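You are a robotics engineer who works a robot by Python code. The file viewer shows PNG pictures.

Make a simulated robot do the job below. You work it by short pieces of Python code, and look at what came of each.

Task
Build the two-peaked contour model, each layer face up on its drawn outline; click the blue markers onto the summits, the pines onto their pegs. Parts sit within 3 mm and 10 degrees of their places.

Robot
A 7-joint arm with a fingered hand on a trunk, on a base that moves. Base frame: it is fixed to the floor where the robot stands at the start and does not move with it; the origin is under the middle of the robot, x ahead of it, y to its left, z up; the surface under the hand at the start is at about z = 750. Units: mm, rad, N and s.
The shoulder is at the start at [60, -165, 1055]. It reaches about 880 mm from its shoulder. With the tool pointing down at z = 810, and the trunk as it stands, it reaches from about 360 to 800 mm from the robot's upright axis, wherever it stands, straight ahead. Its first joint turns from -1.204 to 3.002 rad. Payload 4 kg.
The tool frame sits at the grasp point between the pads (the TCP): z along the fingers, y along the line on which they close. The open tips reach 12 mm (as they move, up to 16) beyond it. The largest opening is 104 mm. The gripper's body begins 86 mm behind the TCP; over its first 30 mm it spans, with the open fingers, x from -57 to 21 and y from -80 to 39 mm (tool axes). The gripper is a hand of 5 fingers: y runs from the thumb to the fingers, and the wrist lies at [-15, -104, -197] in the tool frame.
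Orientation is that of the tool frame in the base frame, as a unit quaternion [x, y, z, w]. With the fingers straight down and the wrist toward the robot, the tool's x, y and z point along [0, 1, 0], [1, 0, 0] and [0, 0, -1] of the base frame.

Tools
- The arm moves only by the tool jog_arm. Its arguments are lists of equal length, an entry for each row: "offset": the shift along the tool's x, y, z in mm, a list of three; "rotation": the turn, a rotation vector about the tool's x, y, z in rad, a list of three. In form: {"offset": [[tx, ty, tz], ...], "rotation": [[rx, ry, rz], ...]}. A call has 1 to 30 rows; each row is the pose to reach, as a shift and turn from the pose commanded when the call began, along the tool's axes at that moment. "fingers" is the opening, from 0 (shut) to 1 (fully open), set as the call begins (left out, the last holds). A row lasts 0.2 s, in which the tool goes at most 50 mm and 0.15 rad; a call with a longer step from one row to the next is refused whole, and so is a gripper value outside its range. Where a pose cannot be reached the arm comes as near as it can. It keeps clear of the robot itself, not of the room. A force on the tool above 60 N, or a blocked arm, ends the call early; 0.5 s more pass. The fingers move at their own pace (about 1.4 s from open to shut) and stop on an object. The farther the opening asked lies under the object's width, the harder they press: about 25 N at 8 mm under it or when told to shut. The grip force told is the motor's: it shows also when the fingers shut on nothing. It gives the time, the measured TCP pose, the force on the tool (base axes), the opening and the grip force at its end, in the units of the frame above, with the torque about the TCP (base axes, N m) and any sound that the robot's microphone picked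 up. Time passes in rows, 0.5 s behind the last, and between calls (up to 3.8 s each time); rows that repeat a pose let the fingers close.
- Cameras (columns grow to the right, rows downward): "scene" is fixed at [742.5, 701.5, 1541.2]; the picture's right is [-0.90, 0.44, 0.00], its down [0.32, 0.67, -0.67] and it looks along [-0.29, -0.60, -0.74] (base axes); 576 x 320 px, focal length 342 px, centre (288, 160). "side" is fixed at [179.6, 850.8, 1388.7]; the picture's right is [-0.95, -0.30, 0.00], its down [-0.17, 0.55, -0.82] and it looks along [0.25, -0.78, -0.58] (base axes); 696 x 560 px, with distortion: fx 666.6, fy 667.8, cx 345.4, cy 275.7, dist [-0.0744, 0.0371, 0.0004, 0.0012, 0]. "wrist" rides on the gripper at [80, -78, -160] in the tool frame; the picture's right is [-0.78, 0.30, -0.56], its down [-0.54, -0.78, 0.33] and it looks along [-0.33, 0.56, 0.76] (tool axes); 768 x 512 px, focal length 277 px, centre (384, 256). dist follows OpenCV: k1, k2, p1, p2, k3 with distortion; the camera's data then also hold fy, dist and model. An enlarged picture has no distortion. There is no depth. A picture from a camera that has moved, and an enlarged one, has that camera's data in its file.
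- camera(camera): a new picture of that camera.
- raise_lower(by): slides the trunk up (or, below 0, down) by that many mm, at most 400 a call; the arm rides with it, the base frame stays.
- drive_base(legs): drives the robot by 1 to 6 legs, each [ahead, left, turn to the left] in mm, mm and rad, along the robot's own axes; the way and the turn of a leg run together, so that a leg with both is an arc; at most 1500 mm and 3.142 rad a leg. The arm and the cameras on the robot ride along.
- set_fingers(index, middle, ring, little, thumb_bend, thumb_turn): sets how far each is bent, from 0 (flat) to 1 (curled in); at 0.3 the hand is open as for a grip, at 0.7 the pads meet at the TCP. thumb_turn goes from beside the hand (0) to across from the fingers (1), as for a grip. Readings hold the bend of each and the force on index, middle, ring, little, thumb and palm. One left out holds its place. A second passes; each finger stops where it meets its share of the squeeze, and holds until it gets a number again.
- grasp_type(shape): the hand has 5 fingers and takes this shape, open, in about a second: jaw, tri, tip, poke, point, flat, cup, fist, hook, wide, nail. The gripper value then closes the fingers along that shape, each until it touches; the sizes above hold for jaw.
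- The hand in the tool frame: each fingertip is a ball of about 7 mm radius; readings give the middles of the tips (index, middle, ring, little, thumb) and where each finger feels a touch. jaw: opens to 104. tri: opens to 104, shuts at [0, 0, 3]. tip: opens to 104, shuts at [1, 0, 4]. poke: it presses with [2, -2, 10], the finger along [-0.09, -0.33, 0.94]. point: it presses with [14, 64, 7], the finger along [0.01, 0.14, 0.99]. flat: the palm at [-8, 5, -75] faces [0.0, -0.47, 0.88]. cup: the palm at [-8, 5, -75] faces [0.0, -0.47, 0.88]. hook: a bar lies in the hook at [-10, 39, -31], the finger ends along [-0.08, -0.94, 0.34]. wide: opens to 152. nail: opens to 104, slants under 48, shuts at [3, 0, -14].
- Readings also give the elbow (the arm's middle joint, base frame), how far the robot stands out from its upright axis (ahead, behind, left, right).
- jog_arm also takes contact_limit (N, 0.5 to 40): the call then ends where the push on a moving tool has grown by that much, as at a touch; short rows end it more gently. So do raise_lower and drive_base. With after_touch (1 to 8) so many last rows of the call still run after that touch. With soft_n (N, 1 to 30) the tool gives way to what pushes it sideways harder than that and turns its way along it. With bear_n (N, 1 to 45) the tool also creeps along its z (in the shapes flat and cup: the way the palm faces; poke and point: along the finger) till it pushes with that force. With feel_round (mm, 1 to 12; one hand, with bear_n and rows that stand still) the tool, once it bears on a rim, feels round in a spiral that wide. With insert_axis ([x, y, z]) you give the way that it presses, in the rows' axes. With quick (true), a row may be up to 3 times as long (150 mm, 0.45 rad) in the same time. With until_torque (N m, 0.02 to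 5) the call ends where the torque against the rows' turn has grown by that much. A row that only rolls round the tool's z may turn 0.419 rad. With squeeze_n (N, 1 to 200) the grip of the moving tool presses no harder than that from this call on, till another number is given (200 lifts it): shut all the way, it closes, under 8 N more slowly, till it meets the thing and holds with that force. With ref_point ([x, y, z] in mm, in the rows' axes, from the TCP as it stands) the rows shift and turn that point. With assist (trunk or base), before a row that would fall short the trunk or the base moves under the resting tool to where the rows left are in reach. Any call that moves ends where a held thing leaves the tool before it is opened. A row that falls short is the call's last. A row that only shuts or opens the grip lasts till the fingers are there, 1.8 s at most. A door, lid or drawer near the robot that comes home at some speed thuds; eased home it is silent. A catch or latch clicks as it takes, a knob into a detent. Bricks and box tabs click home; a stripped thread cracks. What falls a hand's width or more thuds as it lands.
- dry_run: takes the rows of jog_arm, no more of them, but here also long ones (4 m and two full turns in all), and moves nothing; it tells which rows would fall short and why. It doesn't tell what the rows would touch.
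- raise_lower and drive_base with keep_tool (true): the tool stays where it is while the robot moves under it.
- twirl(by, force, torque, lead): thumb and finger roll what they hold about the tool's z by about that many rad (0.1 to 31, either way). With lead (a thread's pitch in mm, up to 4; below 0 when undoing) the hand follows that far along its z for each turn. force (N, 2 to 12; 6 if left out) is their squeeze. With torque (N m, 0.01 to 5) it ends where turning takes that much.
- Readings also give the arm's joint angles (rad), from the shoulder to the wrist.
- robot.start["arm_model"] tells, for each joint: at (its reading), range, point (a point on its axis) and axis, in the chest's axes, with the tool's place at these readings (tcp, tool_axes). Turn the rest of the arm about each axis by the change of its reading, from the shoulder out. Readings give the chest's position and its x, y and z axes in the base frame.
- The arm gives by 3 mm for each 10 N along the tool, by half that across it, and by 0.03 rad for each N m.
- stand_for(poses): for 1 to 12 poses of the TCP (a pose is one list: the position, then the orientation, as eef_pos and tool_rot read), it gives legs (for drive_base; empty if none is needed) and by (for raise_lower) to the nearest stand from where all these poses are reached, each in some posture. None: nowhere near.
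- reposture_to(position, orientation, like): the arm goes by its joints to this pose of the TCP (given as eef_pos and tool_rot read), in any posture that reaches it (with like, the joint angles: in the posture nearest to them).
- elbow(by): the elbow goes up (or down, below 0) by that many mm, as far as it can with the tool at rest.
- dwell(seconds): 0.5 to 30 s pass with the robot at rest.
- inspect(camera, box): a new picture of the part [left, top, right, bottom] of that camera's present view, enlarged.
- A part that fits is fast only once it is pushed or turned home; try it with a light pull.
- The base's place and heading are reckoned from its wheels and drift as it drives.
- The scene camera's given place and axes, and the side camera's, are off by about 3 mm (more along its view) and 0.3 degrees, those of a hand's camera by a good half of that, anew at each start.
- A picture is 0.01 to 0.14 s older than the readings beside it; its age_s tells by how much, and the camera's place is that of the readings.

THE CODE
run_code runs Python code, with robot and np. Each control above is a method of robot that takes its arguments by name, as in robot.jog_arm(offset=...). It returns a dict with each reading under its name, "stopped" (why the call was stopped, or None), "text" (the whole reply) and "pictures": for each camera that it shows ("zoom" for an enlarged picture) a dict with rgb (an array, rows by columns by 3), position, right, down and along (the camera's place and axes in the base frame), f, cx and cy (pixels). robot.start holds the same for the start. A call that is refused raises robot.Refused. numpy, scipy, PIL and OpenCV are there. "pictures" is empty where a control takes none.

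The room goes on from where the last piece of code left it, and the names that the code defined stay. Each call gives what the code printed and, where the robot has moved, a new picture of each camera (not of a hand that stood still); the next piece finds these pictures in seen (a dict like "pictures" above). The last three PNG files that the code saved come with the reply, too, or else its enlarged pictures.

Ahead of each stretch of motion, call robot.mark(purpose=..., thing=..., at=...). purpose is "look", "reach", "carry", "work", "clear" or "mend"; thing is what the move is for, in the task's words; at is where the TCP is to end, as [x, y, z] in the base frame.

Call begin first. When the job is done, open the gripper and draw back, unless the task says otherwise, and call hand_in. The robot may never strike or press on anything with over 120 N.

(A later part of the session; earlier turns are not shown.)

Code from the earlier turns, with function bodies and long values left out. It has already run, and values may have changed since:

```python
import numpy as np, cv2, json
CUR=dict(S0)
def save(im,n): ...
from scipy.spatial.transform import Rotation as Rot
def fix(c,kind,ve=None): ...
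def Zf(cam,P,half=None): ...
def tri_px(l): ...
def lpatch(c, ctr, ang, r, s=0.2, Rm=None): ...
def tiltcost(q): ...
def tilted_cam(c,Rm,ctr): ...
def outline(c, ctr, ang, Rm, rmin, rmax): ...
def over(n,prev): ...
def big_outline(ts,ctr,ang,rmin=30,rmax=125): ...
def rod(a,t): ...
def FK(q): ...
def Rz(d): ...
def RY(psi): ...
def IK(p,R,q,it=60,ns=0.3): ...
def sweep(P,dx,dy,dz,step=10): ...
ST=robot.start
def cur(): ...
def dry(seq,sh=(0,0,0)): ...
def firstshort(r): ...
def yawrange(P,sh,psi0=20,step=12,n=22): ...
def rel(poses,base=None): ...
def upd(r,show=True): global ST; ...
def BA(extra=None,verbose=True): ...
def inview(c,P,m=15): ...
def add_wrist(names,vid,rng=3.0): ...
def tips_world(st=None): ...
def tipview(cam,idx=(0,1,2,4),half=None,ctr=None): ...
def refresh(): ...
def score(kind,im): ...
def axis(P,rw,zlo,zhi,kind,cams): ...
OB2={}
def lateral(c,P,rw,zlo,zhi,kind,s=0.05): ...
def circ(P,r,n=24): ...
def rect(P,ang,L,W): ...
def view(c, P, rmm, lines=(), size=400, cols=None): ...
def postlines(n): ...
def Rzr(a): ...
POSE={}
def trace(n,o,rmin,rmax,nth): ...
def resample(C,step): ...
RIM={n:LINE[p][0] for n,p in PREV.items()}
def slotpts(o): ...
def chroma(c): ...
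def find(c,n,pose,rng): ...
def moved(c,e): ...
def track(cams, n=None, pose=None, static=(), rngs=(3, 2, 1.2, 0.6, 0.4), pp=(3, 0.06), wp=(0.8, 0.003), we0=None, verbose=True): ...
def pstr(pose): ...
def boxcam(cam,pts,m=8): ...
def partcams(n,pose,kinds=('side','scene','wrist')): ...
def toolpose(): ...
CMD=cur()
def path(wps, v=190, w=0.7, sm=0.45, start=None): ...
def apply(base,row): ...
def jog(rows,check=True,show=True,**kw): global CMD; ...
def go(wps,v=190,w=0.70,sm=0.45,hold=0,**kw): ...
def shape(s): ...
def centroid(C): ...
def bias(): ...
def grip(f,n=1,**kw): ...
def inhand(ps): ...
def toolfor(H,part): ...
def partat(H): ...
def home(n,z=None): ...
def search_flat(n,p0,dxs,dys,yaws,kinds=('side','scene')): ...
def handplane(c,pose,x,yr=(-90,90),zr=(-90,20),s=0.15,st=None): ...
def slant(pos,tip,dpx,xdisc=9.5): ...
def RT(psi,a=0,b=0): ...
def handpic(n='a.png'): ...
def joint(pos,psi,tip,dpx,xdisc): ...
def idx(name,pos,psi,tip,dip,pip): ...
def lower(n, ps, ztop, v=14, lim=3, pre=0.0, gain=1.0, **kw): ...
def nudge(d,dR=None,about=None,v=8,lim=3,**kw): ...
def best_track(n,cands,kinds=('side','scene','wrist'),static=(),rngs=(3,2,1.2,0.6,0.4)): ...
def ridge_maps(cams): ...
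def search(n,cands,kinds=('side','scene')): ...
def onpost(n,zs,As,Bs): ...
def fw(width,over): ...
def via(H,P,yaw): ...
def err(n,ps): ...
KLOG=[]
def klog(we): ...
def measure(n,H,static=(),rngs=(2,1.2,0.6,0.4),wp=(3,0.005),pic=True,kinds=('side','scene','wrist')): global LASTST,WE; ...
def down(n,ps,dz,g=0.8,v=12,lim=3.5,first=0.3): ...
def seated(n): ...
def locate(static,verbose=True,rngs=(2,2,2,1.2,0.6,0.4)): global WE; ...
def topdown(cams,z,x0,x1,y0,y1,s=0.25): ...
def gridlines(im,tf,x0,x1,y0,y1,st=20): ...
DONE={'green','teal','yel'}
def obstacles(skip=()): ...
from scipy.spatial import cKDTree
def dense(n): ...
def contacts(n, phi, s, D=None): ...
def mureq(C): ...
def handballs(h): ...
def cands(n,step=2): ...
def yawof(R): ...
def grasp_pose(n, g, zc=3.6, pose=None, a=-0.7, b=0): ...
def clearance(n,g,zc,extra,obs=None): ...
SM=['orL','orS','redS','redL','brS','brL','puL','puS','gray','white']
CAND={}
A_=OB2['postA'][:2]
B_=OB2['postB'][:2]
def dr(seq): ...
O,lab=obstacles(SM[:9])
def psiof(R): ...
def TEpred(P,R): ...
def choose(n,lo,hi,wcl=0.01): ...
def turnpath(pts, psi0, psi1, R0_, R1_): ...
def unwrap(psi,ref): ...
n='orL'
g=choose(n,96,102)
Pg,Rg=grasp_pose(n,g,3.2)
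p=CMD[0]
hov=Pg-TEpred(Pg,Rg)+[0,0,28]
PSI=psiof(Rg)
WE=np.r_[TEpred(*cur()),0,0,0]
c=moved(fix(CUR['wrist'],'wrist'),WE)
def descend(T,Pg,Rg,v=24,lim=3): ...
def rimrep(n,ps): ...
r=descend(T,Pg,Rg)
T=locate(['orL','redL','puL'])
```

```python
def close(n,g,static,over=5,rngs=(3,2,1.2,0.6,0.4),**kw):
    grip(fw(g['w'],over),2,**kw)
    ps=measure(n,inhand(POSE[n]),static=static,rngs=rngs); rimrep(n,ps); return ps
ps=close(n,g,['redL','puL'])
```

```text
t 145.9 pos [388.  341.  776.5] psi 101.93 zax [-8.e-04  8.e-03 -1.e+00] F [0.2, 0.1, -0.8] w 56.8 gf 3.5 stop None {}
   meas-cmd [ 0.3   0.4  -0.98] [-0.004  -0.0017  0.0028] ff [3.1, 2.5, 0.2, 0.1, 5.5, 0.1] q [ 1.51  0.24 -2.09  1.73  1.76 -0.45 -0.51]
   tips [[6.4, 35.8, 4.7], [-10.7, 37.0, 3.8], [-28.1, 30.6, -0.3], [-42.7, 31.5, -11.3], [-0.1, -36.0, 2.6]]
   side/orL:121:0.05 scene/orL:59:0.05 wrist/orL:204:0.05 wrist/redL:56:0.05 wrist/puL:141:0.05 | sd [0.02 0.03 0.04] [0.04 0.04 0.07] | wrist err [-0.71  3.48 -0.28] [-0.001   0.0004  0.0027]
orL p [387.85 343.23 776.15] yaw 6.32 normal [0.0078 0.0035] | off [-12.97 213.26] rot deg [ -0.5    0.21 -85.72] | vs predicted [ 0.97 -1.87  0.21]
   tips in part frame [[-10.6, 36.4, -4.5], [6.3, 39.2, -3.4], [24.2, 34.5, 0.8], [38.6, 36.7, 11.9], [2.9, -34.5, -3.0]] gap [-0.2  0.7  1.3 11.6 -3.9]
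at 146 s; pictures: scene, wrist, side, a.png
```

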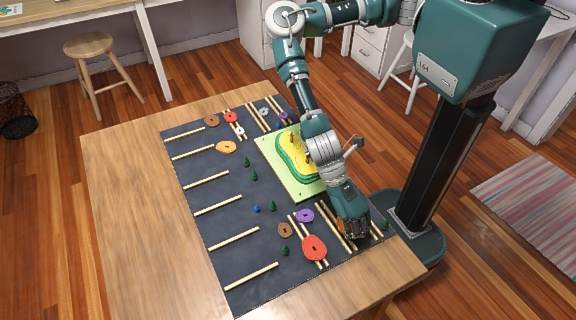

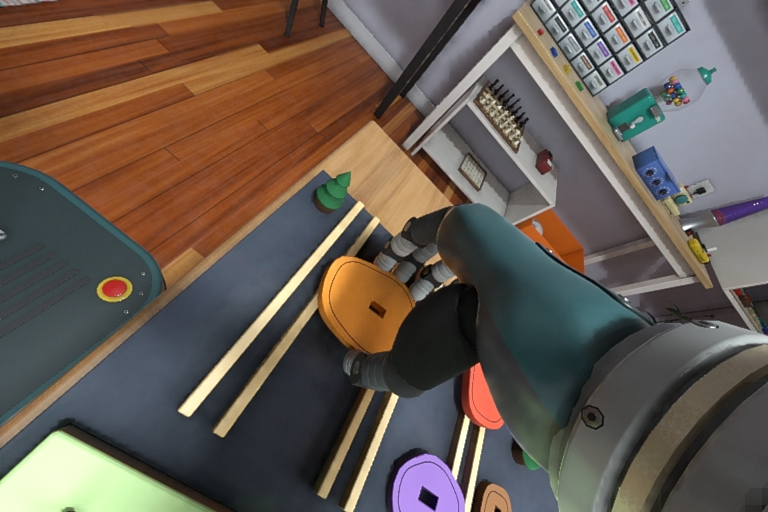

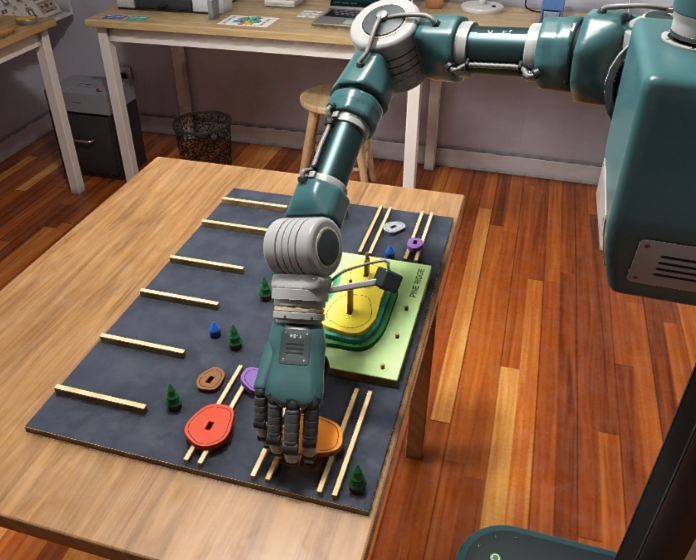

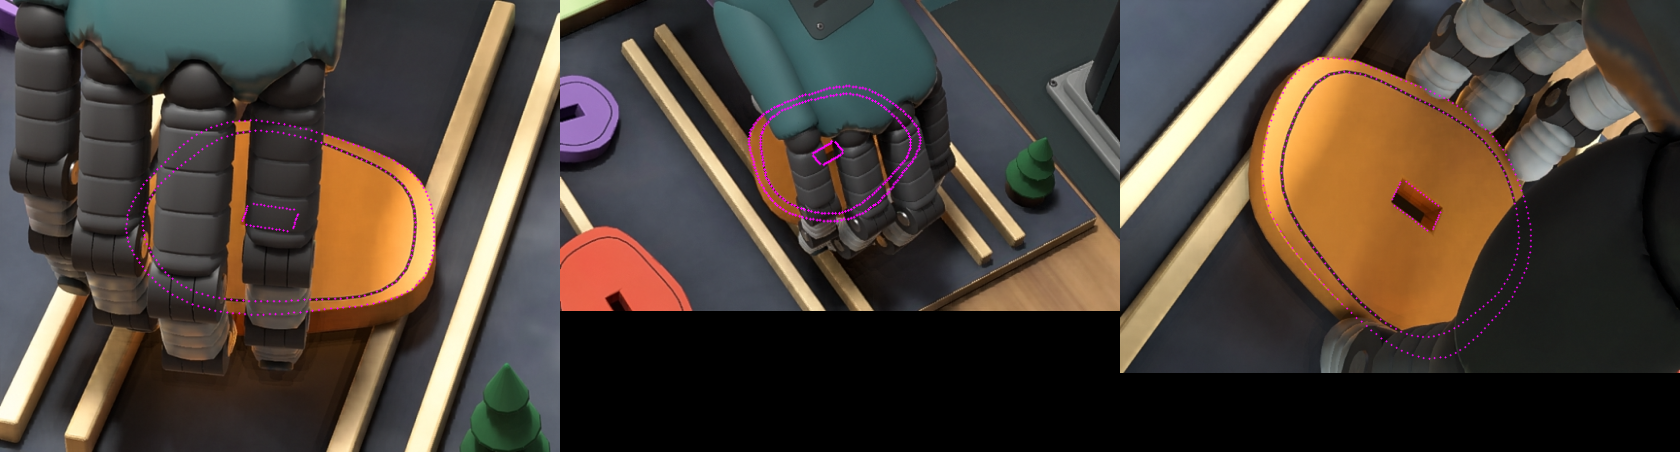

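```python
def trueTCP():
    c=CUR['wrist']; e=np.array(ST['eef_pos']); return e+WE[:3]+np.cross(WE[3:],e-c['position'])
def tipz(n): return OB2['postA' if n in('orL','redL','brL','puL','gray','white') else 'postB'][2]
def carry(n,ps,psi1,mid=(),gap=4,zup=None,v=200,lift=8):
    global PSI,WE
    T=trueTCP(); Ht=(CMD[1].T@(ps[0]-T),CMD[1].T@ps[1]); P1,R1=toolfor(Ht,home(n,tipz(n)+8+gap)); P1=P1-TEpred(P1,R1)
    p1=unwrap(psiof(R1),psi1); p=CMD[0]; zup=zup or P1[2]+12
    robot.mark(purpose='carry',thing=NAME[n],at=(P1+[0,0,home(n)[0][2]-(tipz(n)+8+gap)]).tolist())
    pts=[(p+[0,0,lift],0,35),(p+[0,0,36],0.0,130)]+list(mid)+[(np.r_[P1[:2]+0.1*(p-P1)[:2]*min(1,200/np.linalg.norm((p-P1)[:2])),zup],0.97),(P1,1,80)]
    r=go(turnpath(pts,PSI,p1,CMD[1],R1),v=v); PSI=p1
    WE=np.r_[TEpred(*cur()),0,0,0]; Tn=np.array(ST['eef_pos'])+WE[:3]; Rn=cur()[1]
    return inhand((Tn+Rn@Ht[0],Rn@Ht[1]))
NAME=dict(orL='large orange layer',orS='small orange layer',redL='large red layer',redS='small red layer',brL='large brown layer',brS='small brown layer',puL='large purple layer',puS='small purple layer',gray='grey layer',white='white layer')
H=carry(n,ps,188,mid=[([392,270,868],0.42)])
STAT=['yel','gray','puS','puL']
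ps=measure(n,H,static=STAT,rngs=(3,3,2,1.2,0.6,0.4))
```

```text
t 149.8 pos [404.4 127.1 867.3] psi -172.46 zax [-0.0199  0.0015 -0.9998] F [0.7, -0.2, -0.9] w 56.6 gf 2.8 stop None {}
   meas-cmd [ 1.19  1.52 -0.32] [-0.0049  0.0049  0.0009] ff [2.4, 2.4, 0.0, 0.1, 4.7, 0.0] q [ 1.53  0.51 -1.83  1.66  2.07 -1.66 -2.16]
   side/orL:166:0.07 scene/orL:149:0.11 wrist/orL:377:0.05 wrist/yel:265:0.08 wrist/puS:96:0.09 wrist/puL:153:0.07 | sd [0.02 0.01 0.01] [0.03 0.04 0.06] | wrist err [-6.63  4.25  0.93] [-0.0003 -0.0039 -0.0011]
orL p [401.39 129.99 867.09] yaw 91.44 normal [ 0.0041 -0.0115] | off [0.6  0.13] rot deg [ 0.66  0.24 -0.6 ] | vs predicted [-0.55 -1.47 -0.47]
at 150 s; pictures: scene, wrist, side, a.png
```

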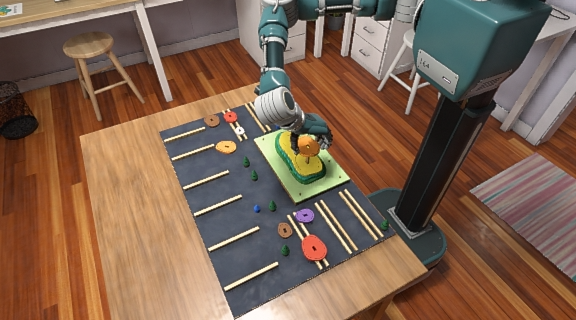

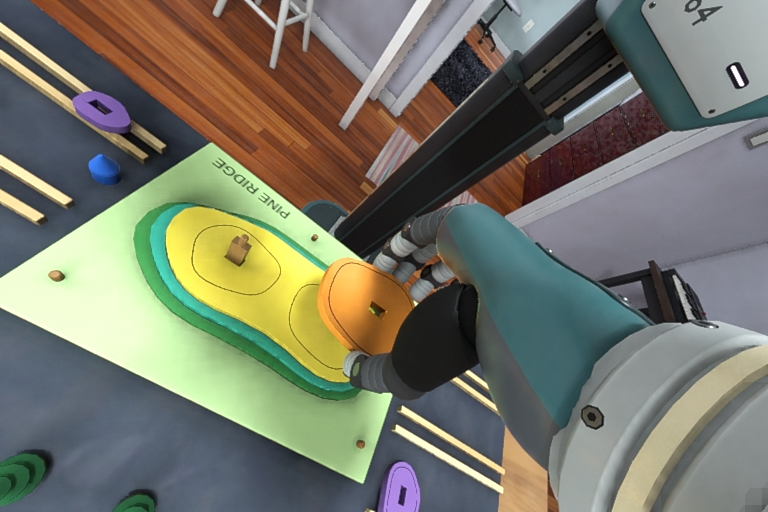

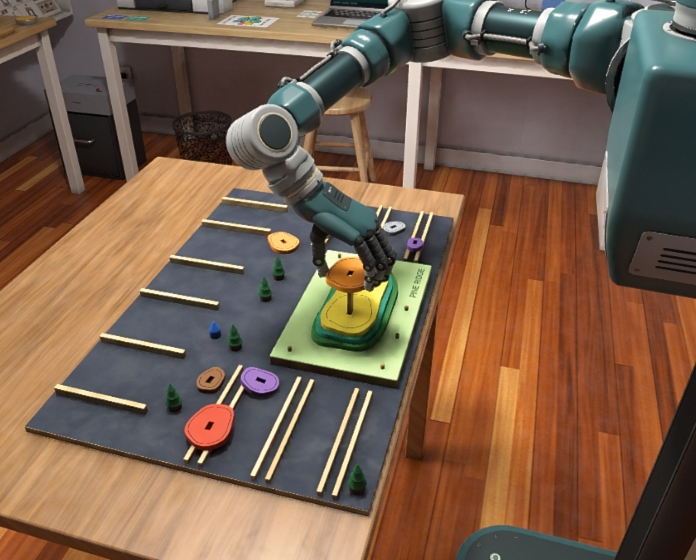

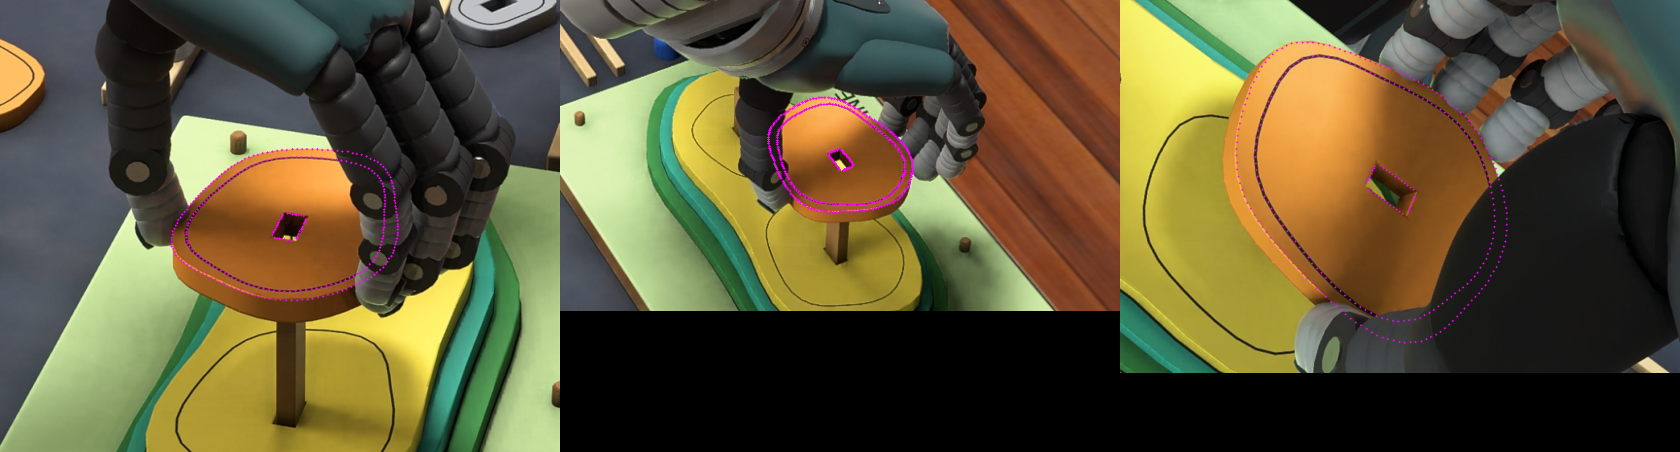

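```python
def thread(n,ps,static,stop=4.0,tol=0.38,skip=False,lim=3):
    tz=tipz(n); sh=tz-11.5
    if not skip:
        H=lower(n,ps,sh+8+2.0,v=14,pre=1.0,lim=lim)
        if ST['stopped']: print('STOPPED over pin'); return measure(n,H,static=static),False
        ps=measure(n,H,static=static,pic=False)
    for k in range(3):
        e,a=err(n,ps)
        if np.abs(e).max()+0.1*abs(a[2])<tol+0.04 and np.hypot(*a[:2])<2.5: break
        H=inhand(ps); dz=max(0,sh+8+1.0-ps[0][2])
        big=abs(a[2])>0.9 or np.hypot(*a[:2])>1.5
        nudge(np.r_[-0.85*e,dz],dR=-a if big else None,about=ps[0]-8*ps[1][:,2],v=4,lim=lim); ps=measure(n,H,static=static,pic=False)
    else: print('not centred'); return ps,False
    H=down(n,ps,ps[0][2]-home(n)[0][2]-stop,g=0.5,v=18,lim=lim); ok=not ST['stopped']
    ps=measure(n,H,static=static,rngs=(3,2,1.2,0.6,0.4)); rimrep(n,ps); return ps,ok
ps,ok=thread(n,ps,STAT,stop=5.0)
```

```text
t 151.8 pos [403.1 126.7 855.7] psi -171.98 zax [-0.0135 -0.0095 -0.9999] F [0.5, 0.3, -0.1] w 57.5 gf 4.1 stop None {}
   meas-cmd [0.48 1.13 0.73] [-0.0042  0.0026 -0.001 ] ff [1.9, 1.9, 0.1, 0.0, 3.6, 0.1] q [ 1.51  0.5  -1.84  1.65  2.04 -1.65 -2.17]
    [[6.0, 29.8, 4.1], [-11.1, 30.7, 4.0], None, None, [-0.9, -31.1, 3.1]]
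   side/orL:166:0.09 scene/orL:148:0.08 wrist/orL:402:0.04 wrist/yel:253:0.09 wrist/puS:98:0.11 wrist/puL:130:0.07 | sd [0.02 0.01 0.02] [0.03 0.04 0.06] | wrist err [-5.26  3.39 -0.58] [-0.0007 -0.0015 -0.0011]
orL p [401.25 129.46 853.57] yaw 92.30 normal [-0.0026  0.0043] | off [ 0.51 -0.52] rot deg [-0.25 -0.15  0.26] | vs predicted [ 0.49 -0.49 -0.82]
t 152.9 pos [403.6 127.8 853.2] psi -171.98 zax [-0.0135 -0.0095 -0.9999] F [0.0, 0.3, -0.2] w 57.1 gf 2.5 stop None {}
   meas-cmd [ 1.41  1.79 -1.77] [-0.0042  0.0026 -0.001 ] ff [1.7, 1.7, 0.1, 0.0, 3.4, 0.0] q [ 1.51  0.5  -1.84  1.65  2.04 -1.65 -2.17]
    [[4.9, 30.2, 4.3], [-11.7, 31.4, 3.9], None, None, [-1.2, -31.1, 3.0]]
   side/orL:154:0.06 scene/orL:142:0.09 wrist/orL:374:0.04 wrist/yel:255:0.08 wrist/puS:96:0.10 wrist/puL:132:0.08 | sd [0.02 0.01 0.01] [0.03 0.04 0.06] | wrist err [-4.2   3.91  0.32] [-0.001  -0.0037  0.0004]
orL p [401.79 129.95 853.62] yaw 91.92 normal [0.0041 0.0179] | off [ 1.   -0.14] rot deg [-1.03  0.24 -0.12] | vs predicted [0.98 0.04 0.06]
t 154.1 pos [400.9 127.5 853.5] psi -172.14 zax [-0.0135 -0.0094 -0.9999] F [1.2, -0.2, -0.8] w 57.4 gf 3.3 stop None {}
   meas-cmd [-0.44  1.37 -1.47] [-0.0043  0.0026 -0.0039] ff [1.6, 1.6, 0.0, 0.0, 3.7, 0.0] q [ 1.51  0.5  -1.84  1.66  2.04 -1.65 -2.16]
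    [[4.7, 30.0, 4.2], [-9.9, 30.9, 3.8], None, None, [-1.7, -31.2, 3.5]]
   side/orL:151:0.05 scene/orL:133:0.08 wrist/orL:374:0.04 wrist/yel:254:0.08 wrist/puS:99:0.11 wrist/puL:125:0.08 | sd [0.02 0.01 0.01] [0.03 0.04 0.07] | wrist err [-4.06  4.21  0.45] [-0.0018 -0.0031 -0.0007]
orL p [400.14 129.99 853.38] yaw 92.17 normal [-0.0008  0.0409] | off [-0.62 -0.28] rot deg [-2.34 -0.04  0.13] | vs predicted [-0.81 -0.08 -0.25]
t 155.4 pos [400.7 127.4 852.7] psi -171.97 zax [-0.0118  0.0261 -0.9996] F [0.0, -0.7, 0.0] w 57.8 gf 3.1 stop None {}
   meas-cmd [-1.16  1.42 -2.13] [-0.0096  0.0001  0.0011] ff [1.3, 1.4, 0.2, 0.1, 2.7, 0.0] q [ 1.5   0.52 -1.83  1.66  2.04 -1.63 -2.19]
    [[4.8, 30.1, 4.4], [-11.3, 32.0, 3.3], None, None, [-0.9, -30.9, 4.0]]
   side/orL:166:0.09 scene/orL:154:0.10 wrist/orL:405:0.05 wrist/yel:259:0.07 wrist/puS:98:0.10 wrist/puL:144:0.08 | sd [0.02 0.01 0.01] [0.03 0.04 0.06] | wrist err [-3.1   3.47  1.59] [-0.0009 -0.0022 -0.0005]
orL p [400.74 130.53 853.41] yaw 92.00 normal [ 0.0008 -0.0242] | off [-0.03  0.78] rot deg [ 1.39  0.05 -0.04] | vs predicted [0.07 0.63 0.02]
not centred
at 155 s; pictures: scene, wrist, side, 1126_zoom.png, 1127_zoom.png, 1128_zoom.png
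```

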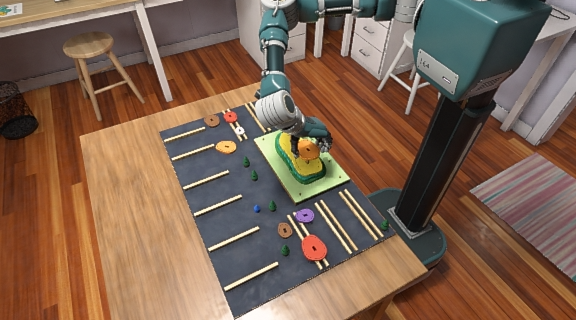

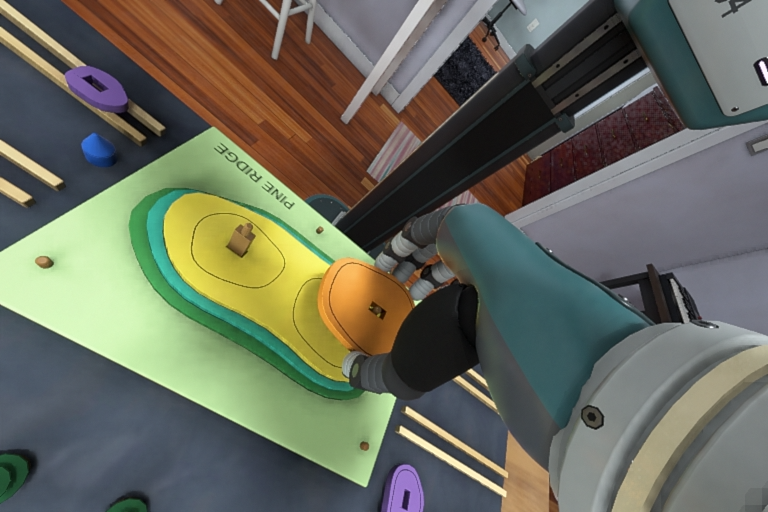

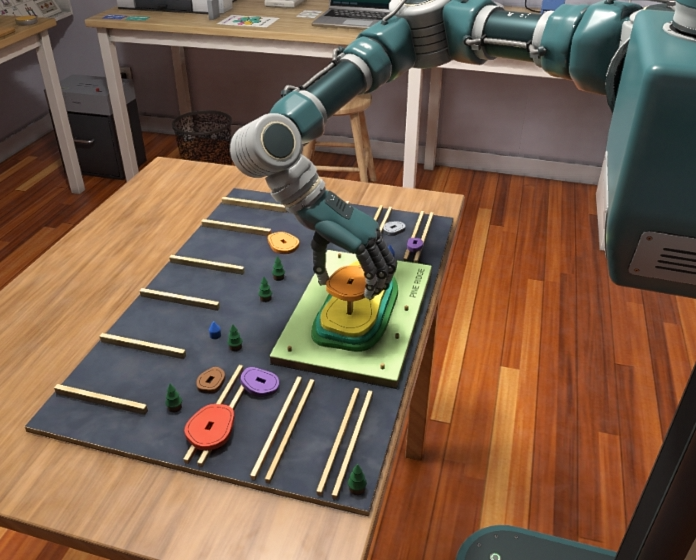

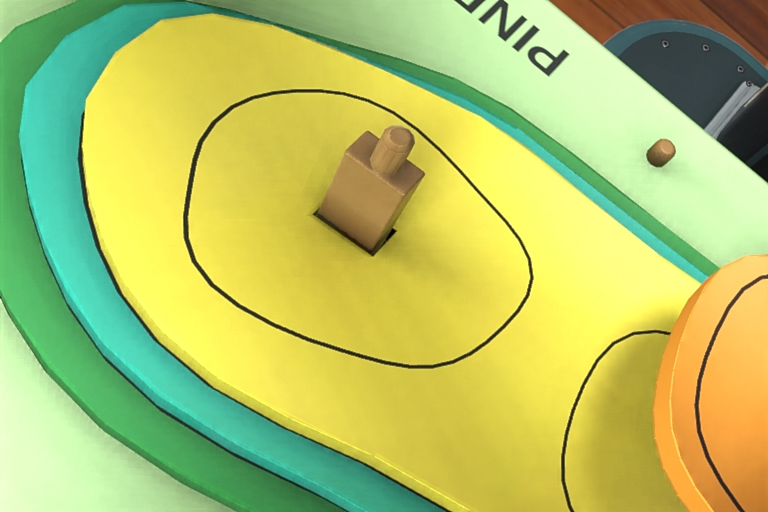

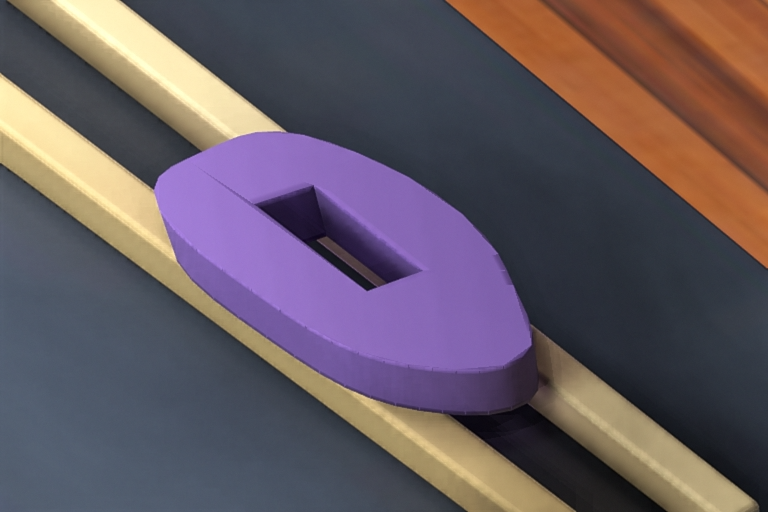

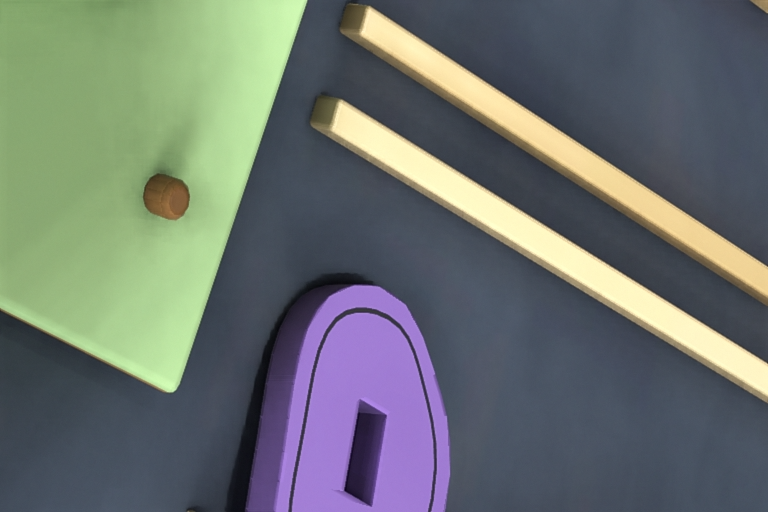

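```python
H=down(n,ps,ps[0][2]-home(n)[0][2]-5,g=0.7,v=16,lim=2.5,first=0.4)
ps=measure(n,H,static=STAT,rngs=(3,2,1.2,0.6,0.4)); rimrep(n,ps)
```

```text
t 159.0 pos [402.6 126.8 812.1] psi -171.97 zax [-0.0096  0.0163 -0.9998] F [0.5, 0.3, 0.5] w 57.8 gf 4.3 stop None {}
   meas-cmd [ 0.72  1.2  -2.29] [-0.0024 -0.0014  0.0006] ff [1.7, 1.8, 0.3, 0.1, 3.7, 0.0] q [ 1.44  0.49 -1.87  1.61  1.98 -1.58 -2.22]
    [[5.0, 31.3, 4.2], [-10.0, 31.1, 4.1], [-23.8, 25.5, 1.0], None, [-0.8, -31.6, 2.8]]
   side/orL:112:0.05 scene/orL:119:0.09 wrist/orL:390:0.06 wrist/yel:180:0.07 wrist/puS:96:0.10 wrist/puL:82:0.06 | sd [0.01 0.01 0.01] [0.03 0.04 0.07] | wrist err [-5.58  4.25  1.11] [-0.0028 -0.0047 -0.0013]
orL p [400.75 129.46 812.64] yaw 92.02 normal [-0.0036 -0.0161] | off [ 0.01 -0.36] rot deg [ 0.92 -0.2  -0.02] | vs predicted [-0.01 -0.66 -0.25]
   tips in part frame [[-8.7, 37.8, -4.3], [8.4, 40.9, -3.4], [26.1, 36.2, 0.7], [40.5, 38.5, 11.7], [4.9, -34.0, -4.0]] gap [ 0.8  2.6  3.6 14.2 -4.5]
at 159 s; pictures: scene, wrist, side, a.png
```

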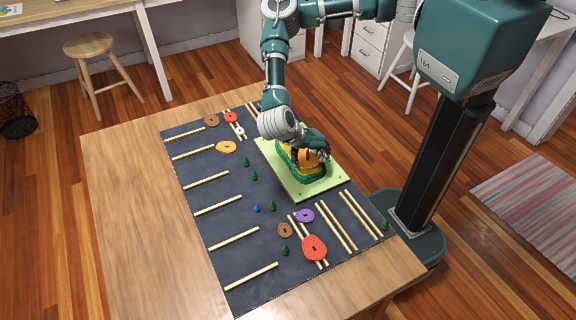

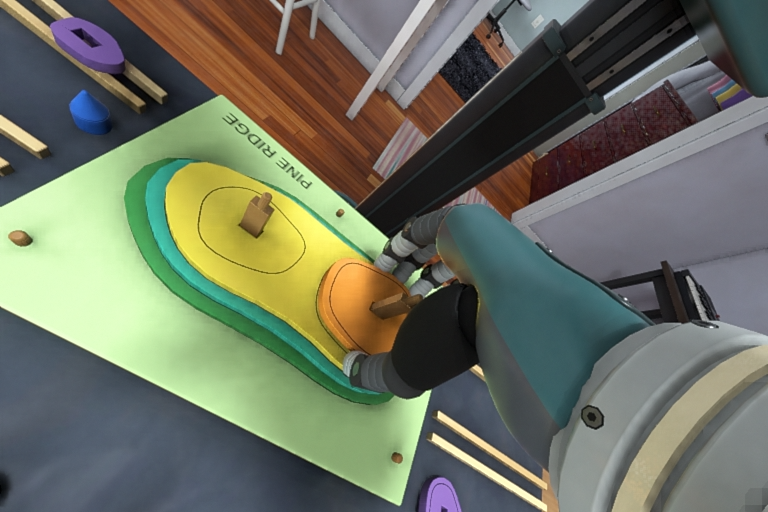

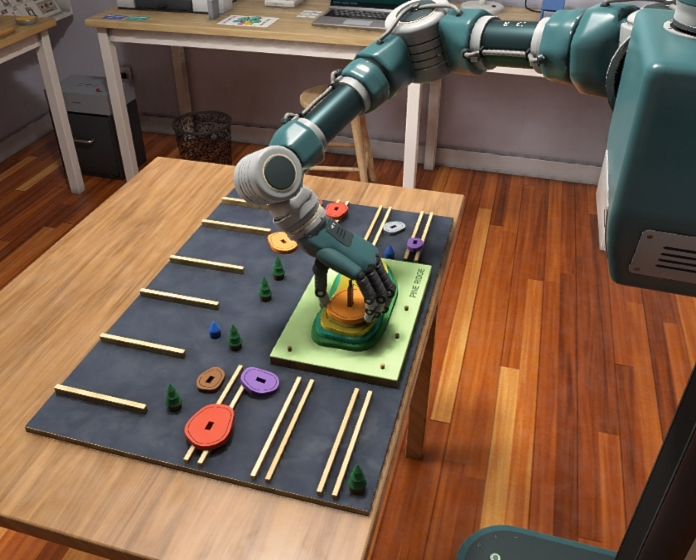

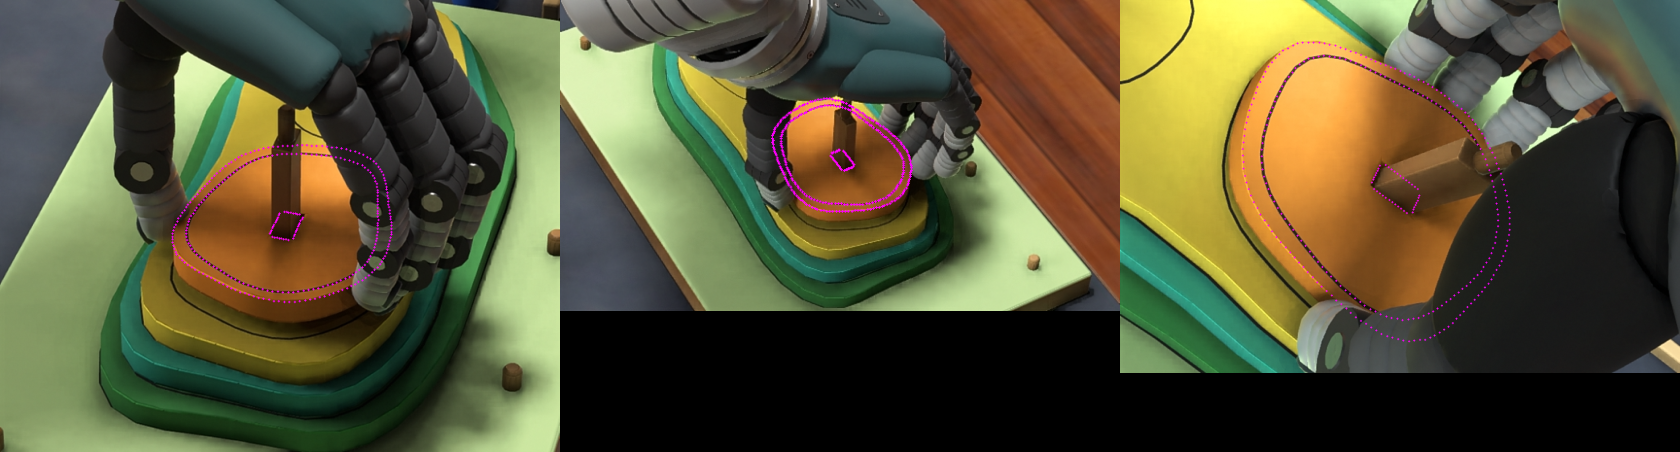

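```python
TB=np.array([0,-2.3,0.])
def trueTCP():
    c=CUR['wrist']; e=np.array(ST['eef_pos']); return e+WE[:3]+np.cross(WE[3:],e-c['position'])+cur()[1]@TB
def tipsW(): return trueTCP()+np.array(ST['fingertips'])@cur()[1].T
def rimrep(n,ps):
    L=(tipsW()-ps[0])@ps[1]; D=dense(n); ins=[cv2.pointPolygonTest(D.astype(np.float32),(float(a),float(b)),True) for a,b in L[:,:2]]
    print('   tips in part frame',np.round(L,1).tolist(),'gap',np.round(-np.array(ins)-7,1))
def tipv(cam,size=700,r=52):
    TW=tipsW(); ctr=TW[[0,1,2,4]].mean(0); c=Zf(cam,ctr,None if cam!='wrist' else 130)
    if cam=='wrist': c=moved(c,WE)
    Ls=[]
    for P in TW:
        d=P-c['position']; d/=np.linalg.norm(d); a=np.cross(d,[0.3,0.2,1]); a/=np.linalg.norm(a); b=np.cross(d,a); t=np.linspace(0,2*np.pi,40)[:,None]; Ls.append(P+7*(np.cos(t)*a+np.sin(t)*b))
    return view(c,ctr,r,Ls,size)
def release(n,w):
    robot.mark(purpose='clear',thing=NAME[n],at=CMD[0].tolist())
    grip(fw(w,0)); ps=seated(n); DONE.add(n); return ps
ps=release(n,71)
locate(['yel','orL','puS','puL'])
save(np.hstack([tipv('side',600,60),tipv('scene',600,60),tipv('wrist',600,60)]),'a.png')
```

```text
t 160.6 pos [402.8 126.5 812.2] psi -171.97 zax [-0.0096  0.0163 -0.9998] F [0.1, -0.1, 0.4] w 69.8 gf 0.1 stop None {}
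   meas-cmd [ 0.92  0.9  -2.19] [-0.0024 -0.0014  0.0006] ff [0.1, 0.0, 0.0, 0.0, 0.1, 0.1] q [ 1.44  0.49 -1.87  1.61  1.98 -1.58 -2.22]
   tips [[6.5, 41.8, 4.1], [-11.0, 42.2, 4.2], [-28.6, 43.8, -0.5], [-41.5, 43.9, -13.0], [0.7, -43.2, 3.3]]
   side/orL:156:0.03 scene/orL:170:0.05 | sd [0.01 0.03 0.03] [0.03 0.04 0.12] | wrist err [0. 0. 0.] [0. 0. 0.]
seated? orL dz -0.13 off [-0.12  0.36] rot [-0.03  0.01  0.4 ]
   wrist/yel:164:0.13 wrist/orL:421:0.07 wrist/puS:92:0.08 wrist/puL:80:0.06 | sd [3. 3. 3.] [3.44 3.44 3.44] | wrist err [-5.04  3.93  0.91] [-0.0016 -0.0022 -0.0015]
   TCP error by wrist camera [-4.59  3.82  0.59] 757
at 161 s; pictures: scene, wrist, side, a.png
```

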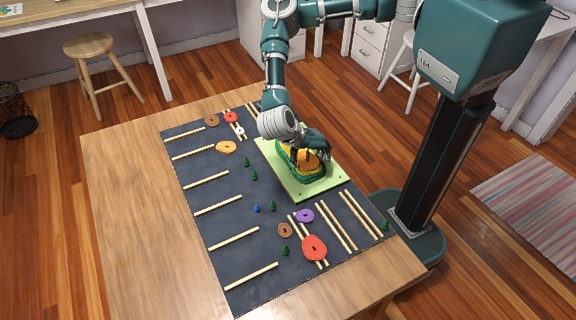

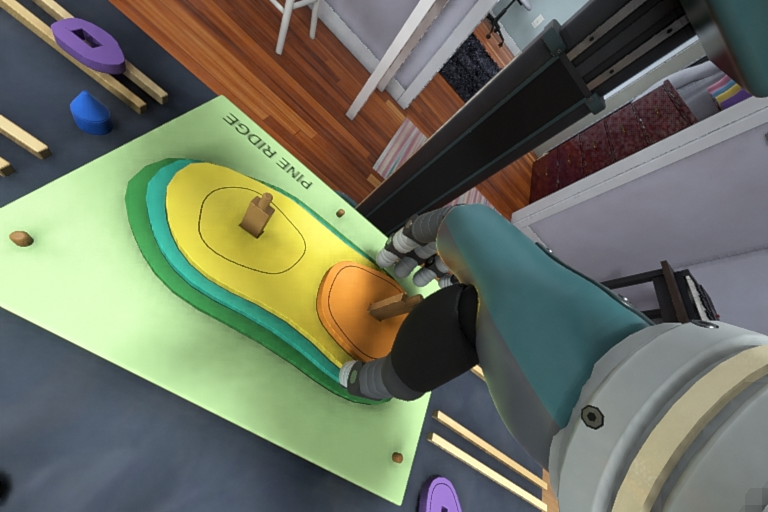

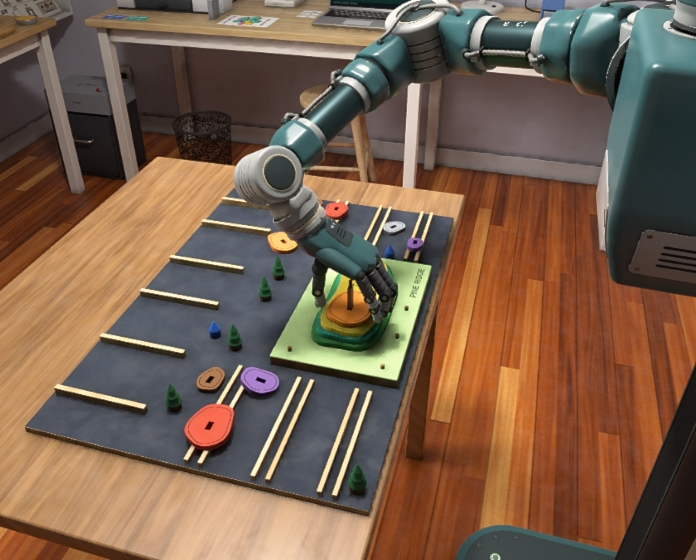

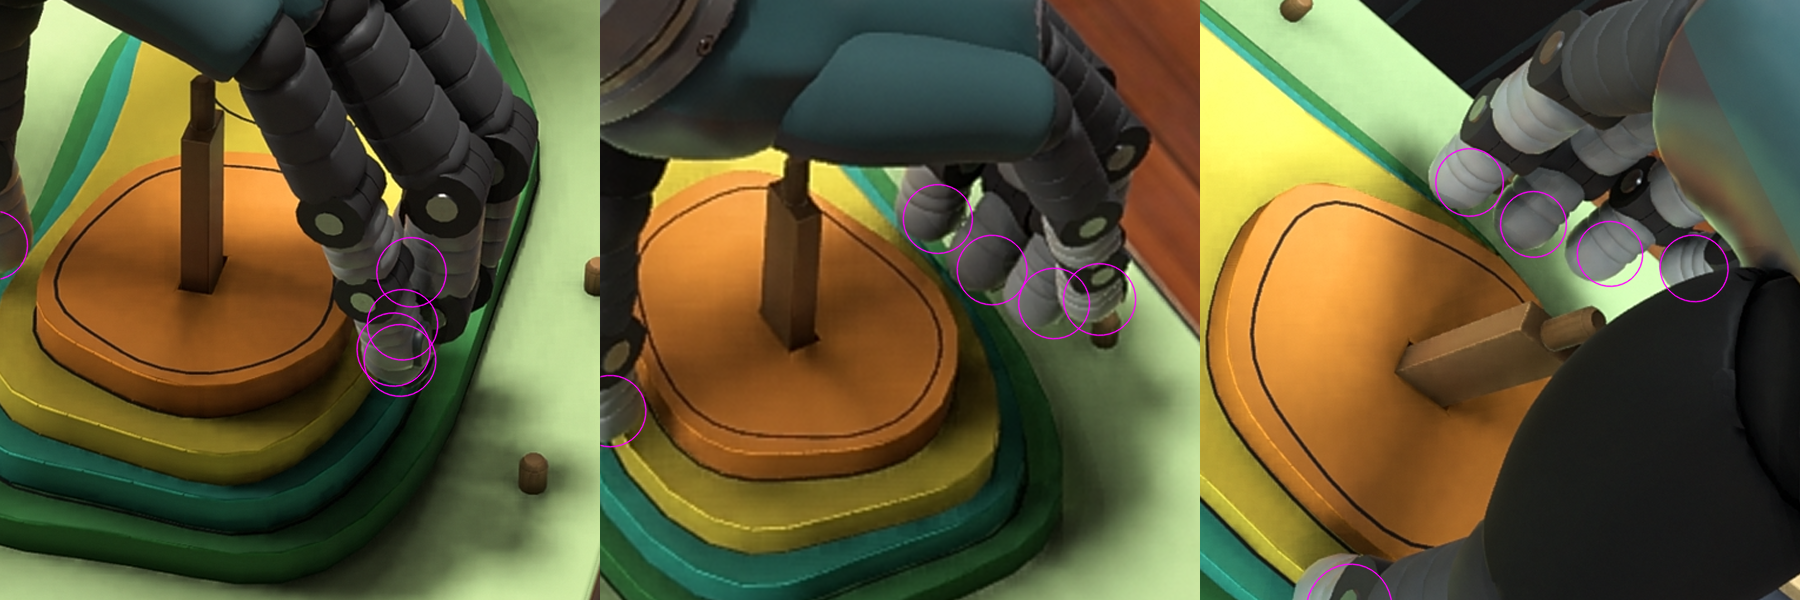

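```python
TB=np.array([1.7,-2.4,0.])
def Opred(P,R): return TEpred(P,R)+R@TB
def carry(n,ps,psi1,mid=(),gap=4,zup=None,v=200,lift=8):
    global PSI,WE
    T=trueTCP(); Ht=(CMD[1].T@(ps[0]-T),CMD[1].T@ps[1]); P1,R1=toolfor(Ht,home(n,tipz(n)+8+gap)); P1=P1-Opred(P1,R1)
    p1=unwrap(psiof(R1),psi1); p=CMD[0]; zup=zup or P1[2]+12
    robot.mark(purpose='carry',thing=NAME[n],at=(P1+[0,0,home(n)[0][2]-(tipz(n)+8+gap)]).tolist())
    pts=[(p+[0,0,lift],0,35),(p+[0,0,36],0.0,130)]+list(mid)+[(np.r_[P1[:2]+0.1*(p-P1)[:2]*min(1,200/np.linalg.norm((p-P1)[:2])),zup],0.97),(P1,1,80)]
    r=go(turnpath(pts,PSI,p1,CMD[1],R1),v=v); PSI=p1
    WE=np.r_[TEpred(*cur()),0,0,0]; Rn=cur()[1]; Tn=np.array(ST['eef_pos'])+WE[:3]+Rn@TB
    return inhand((Tn+Rn@Ht[0],Rn@Ht[1]))
def approach(n,Pg,Rg,psi1,mids,w,static,up=26,v=220,loc=True):
    global PSI,WE
    robot.mark(purpose='reach',thing=NAME.get(n,n),at=Pg.tolist())
    hov=Pg-Opred(Pg,Rg)+[0,0,up]; p1=unwrap(psiof(Rg),psi1); last=np.array(mids[-1][0],float); d=(last-hov)[:2]; d/=max(1,np.linalg.norm(d))
    r=go(turnpath(list(mids)+[(hov+np.r_[d*9,22],0.97),(hov,1,100)],PSI,p1,CMD[1],Rg),v=v,fingers=fw(w,0)); PSI=p1
    WE=np.r_[TEpred(*cur()),0,0,0]
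    if loc: locate(static,rngs=(3,3,2,2,1.2,0.6,0.4))
    T=trueTCP(); print('   to go',np.round(Pg-T,2),r['fingertips']); return T
n='redL'; g=choose(n,86,96); Pg,Rg=grasp_pose(n,g,3.6); p=CMD[0]
T=approach(n,Pg,Rg,186,[(p+[0,2,45],0,150),(p+[8,35,66],0.1),([470,290,850],0.7)],g['w']+12,['redL','brS','puL'])
save(tipv('wrist',600,70),'a.png')
```

```text
redL {'phi': 88.0, 's': 2.0, 'dy': -0.13, 'mu': 0.02, 'w': 55.0, 'yc': 0.42, 'nt': -1.02, 'ni': -9.89, 'nm': 14.3, 'cl': (np.float64(16.1), np.str_('rail'))}
Traceback (most recent call last):
  File "code94", line 21, in <module>
    T=approach(n,Pg,Rg,186,[(p+[0,2,45],0,150),(p+[8,35,66],0.1),([470,290,850],0.7)],g['w']+12,['redL','brS','puL'])
  File "code94", line 16, in approach
    r=go(turnpath(list(mids)+[(hov+np.r_[d*9,22],0.97),(hov,1,100)],PSI,p1,CMD[1],Rg),v=v,fingers=fw(w,0)); PSI=p1
  File "code23", line 37, in go
    return jog(rows,**kw)
  File "code23", line 24, in jog
    assert 'every row is in reach' in d['text'],d['text']
           ^^^^^^^^^^^^^^^^^^^^^^^^^^^^^^^^^^^^
AssertionError: would fall short: row 10, 11, 12 (row 10: joint 2 at its end (1 is at the shoulder); short by 12.0 mm and 0.0 rad; the last pose is in reach with the trunk moved by -150.0 mm; with assist the robot looks for a place from which the rows are in reach)
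fingertips at the last pose, as now bent (base frame): [[465.0, 364.0, 796.0], [465.0, 381.0, 796.0], [465.0, 398.0, 800.0], [464.0, 412.0, 813.0], [550.0, 370.0, 796.0]]
at 161 s; pictures: scene, wrist, side
```

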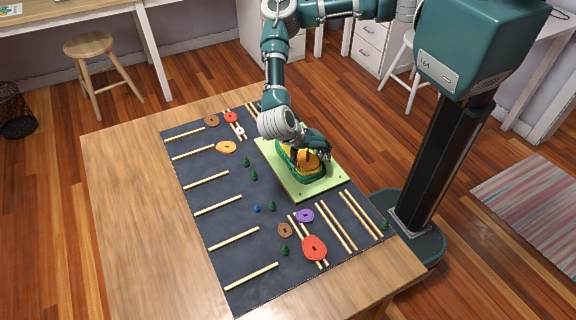

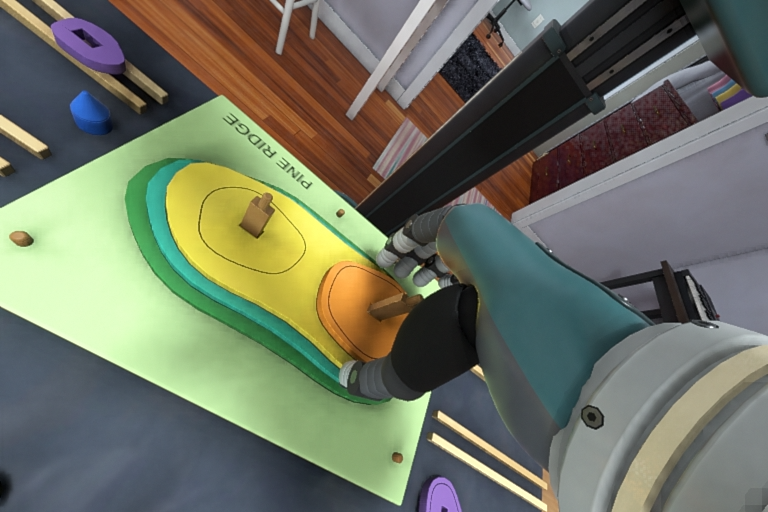

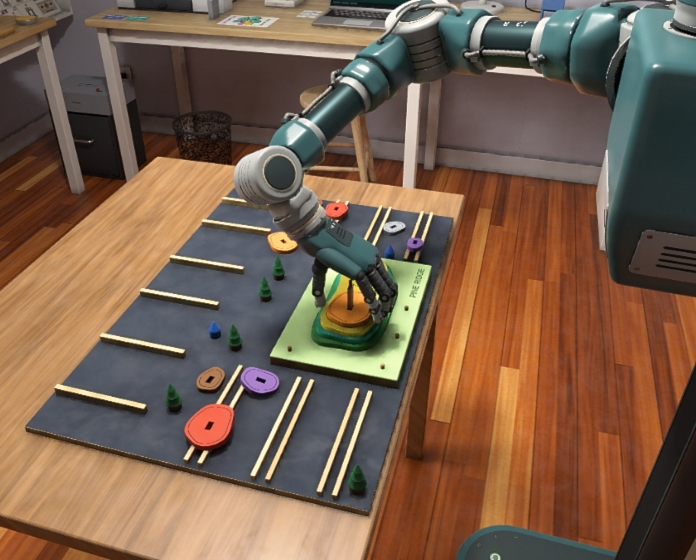

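```python
def rng_at(P,psi0=90,step=8):
    out=[]
    for sg in(-1,1):
        seq=[((*CMD[0][:2],880),PSI),((P[0],P[1],P[2]+60),psi0),(P,psi0)]; n0=3+max(0,int(np.ceil(abs(PSI-psi0)/80))-1)
        seq+=[(P,psi0+sg*step*k) for k in range(1,30-n0+1)]
        k,why=firstshort(dry(seq)); out.append(seq[-1][1] if k is None else (psi0+sg*step*(k-n0-1) if k>n0 else None))
    return out
for m in SM[1:]: print(m,rng_at(POSE[m][0]*[1,1,0]+[0,0,773]))
for m in OB2: print(m,rng_at(OB2[m]*[1,1,0]+[0,0,{'post':835,'peg':792,'pine':777,'mk':772}[m[:-1]]]))
print('A hi',rng_at(np.r_[A_,870]),'B hi',rng_at(np.r_[B_,855]),'B lo',rng_at(np.r_[B_,812]))
```

```text
orS [-118, 146]
redS [-118, 170]
redL [-78, 154]
brS [-110, 154]
brL [None, None]
puL [-102, 234]
puS [-118, 234]
gray [-118, 202]
white [-118, 194]
postA [-78, 266]
postB [-94, 250]
peg1 [-94, 250]
peg2 [-118, 218]
peg3 [-54, 298]
peg4 [-62, 298]
peg5 [-78, 298]
pine1 [-70, 122]
pine2 [-118, 210]
pine3 [-118, 210]
pine4 [-118, 202]
pine5 [-62, 274]
mk1 [-118, 146]
mk2 [-118, 234]
A hi [-78, 266] B hi [-86, 250] B lo [-94, 250]
at 161 s; pictures: scene, wrist, side
```

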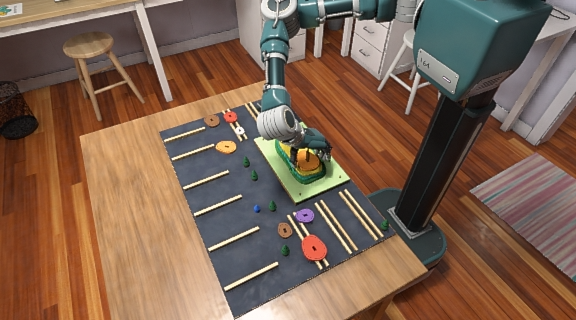

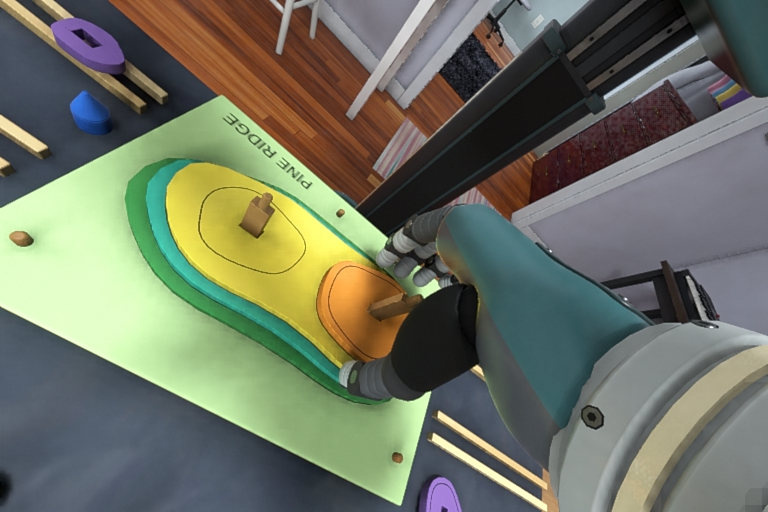

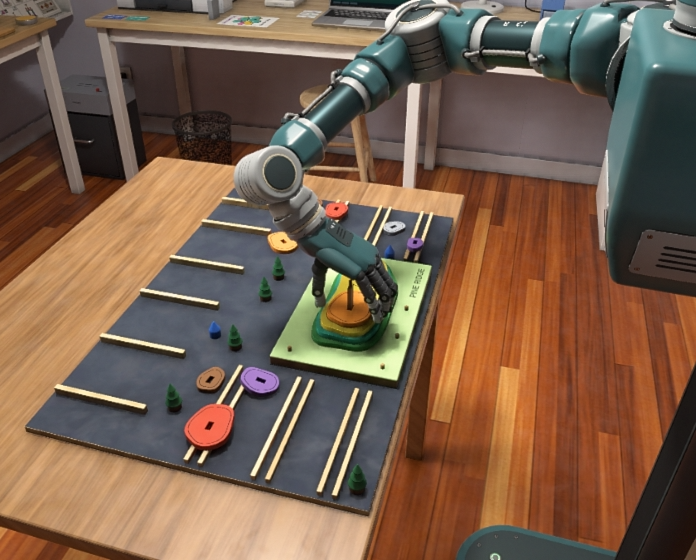

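```python
n='orS'; g=choose(n,82,94); Pg,Rg=grasp_pose(n,g,-0.9); p=CMD[0]; print(Pg,psiof(Rg))
T=approach(n,Pg,Rg,50,[(p+[0,0,48],0,150),(p+[12,-8,70],0.1),([500,30,870],0.55)],g['w']+12,['orS','white','redS','brL','yel'])
save(tipv('wrist',600,70),'a.png')
```

```text
orS {'phi': 84.0, 's': -3.0, 'dy': 0.45, 'mu': 0.02, 'w': 48.32, 'yc': -0.15, 'nt': -0.86, 'ni': -5.88, 'nm': 10.57, 'cl': (np.float64(9.4), np.str_('rail'))}
[581.40732166 -62.33506077 772.48284217] 44.84521387160822
t 165.7 pos [585.3 -61.6 799.3] psi 44.82 zax [ 0.006  0.004 -1.   ] F [0.6, -0.5, -0.7] w 59.1 gf 0.0 stop None {}
   meas-cmd [0.28 0.98 0.39] [-0.0046  0.0027 -0.0004] ff [0.0, 0.0, 0.0, 0.0, 0.1, 0.1] q [ 1.49  1.02 -1.97  1.46  2.   -0.51 -0.64]
   wrist/orS:217:0.05 wrist/white:102:0.12 wrist/brL:96:0.04 | sd [3. 3. 3.] [3.44 3.44 3.44] | wrist err [ 1.15  3.17 -0.54] [ 0.0022 -0.0003  0.    ]
   TCP error by wrist camera [ 1.2   3.51 -0.51] 415
   to go [ -2.19  -3.76 -26.29] [[6.8, 36.6, 3.4], [-10.5, 36.4, 2.9], [-27.5, 37.2, 0.8], [-41.8, 39.3, -11.6], [-0.5, -36.6, 3.3]]
at 166 s; pictures: scene, wrist, side, a.png
```

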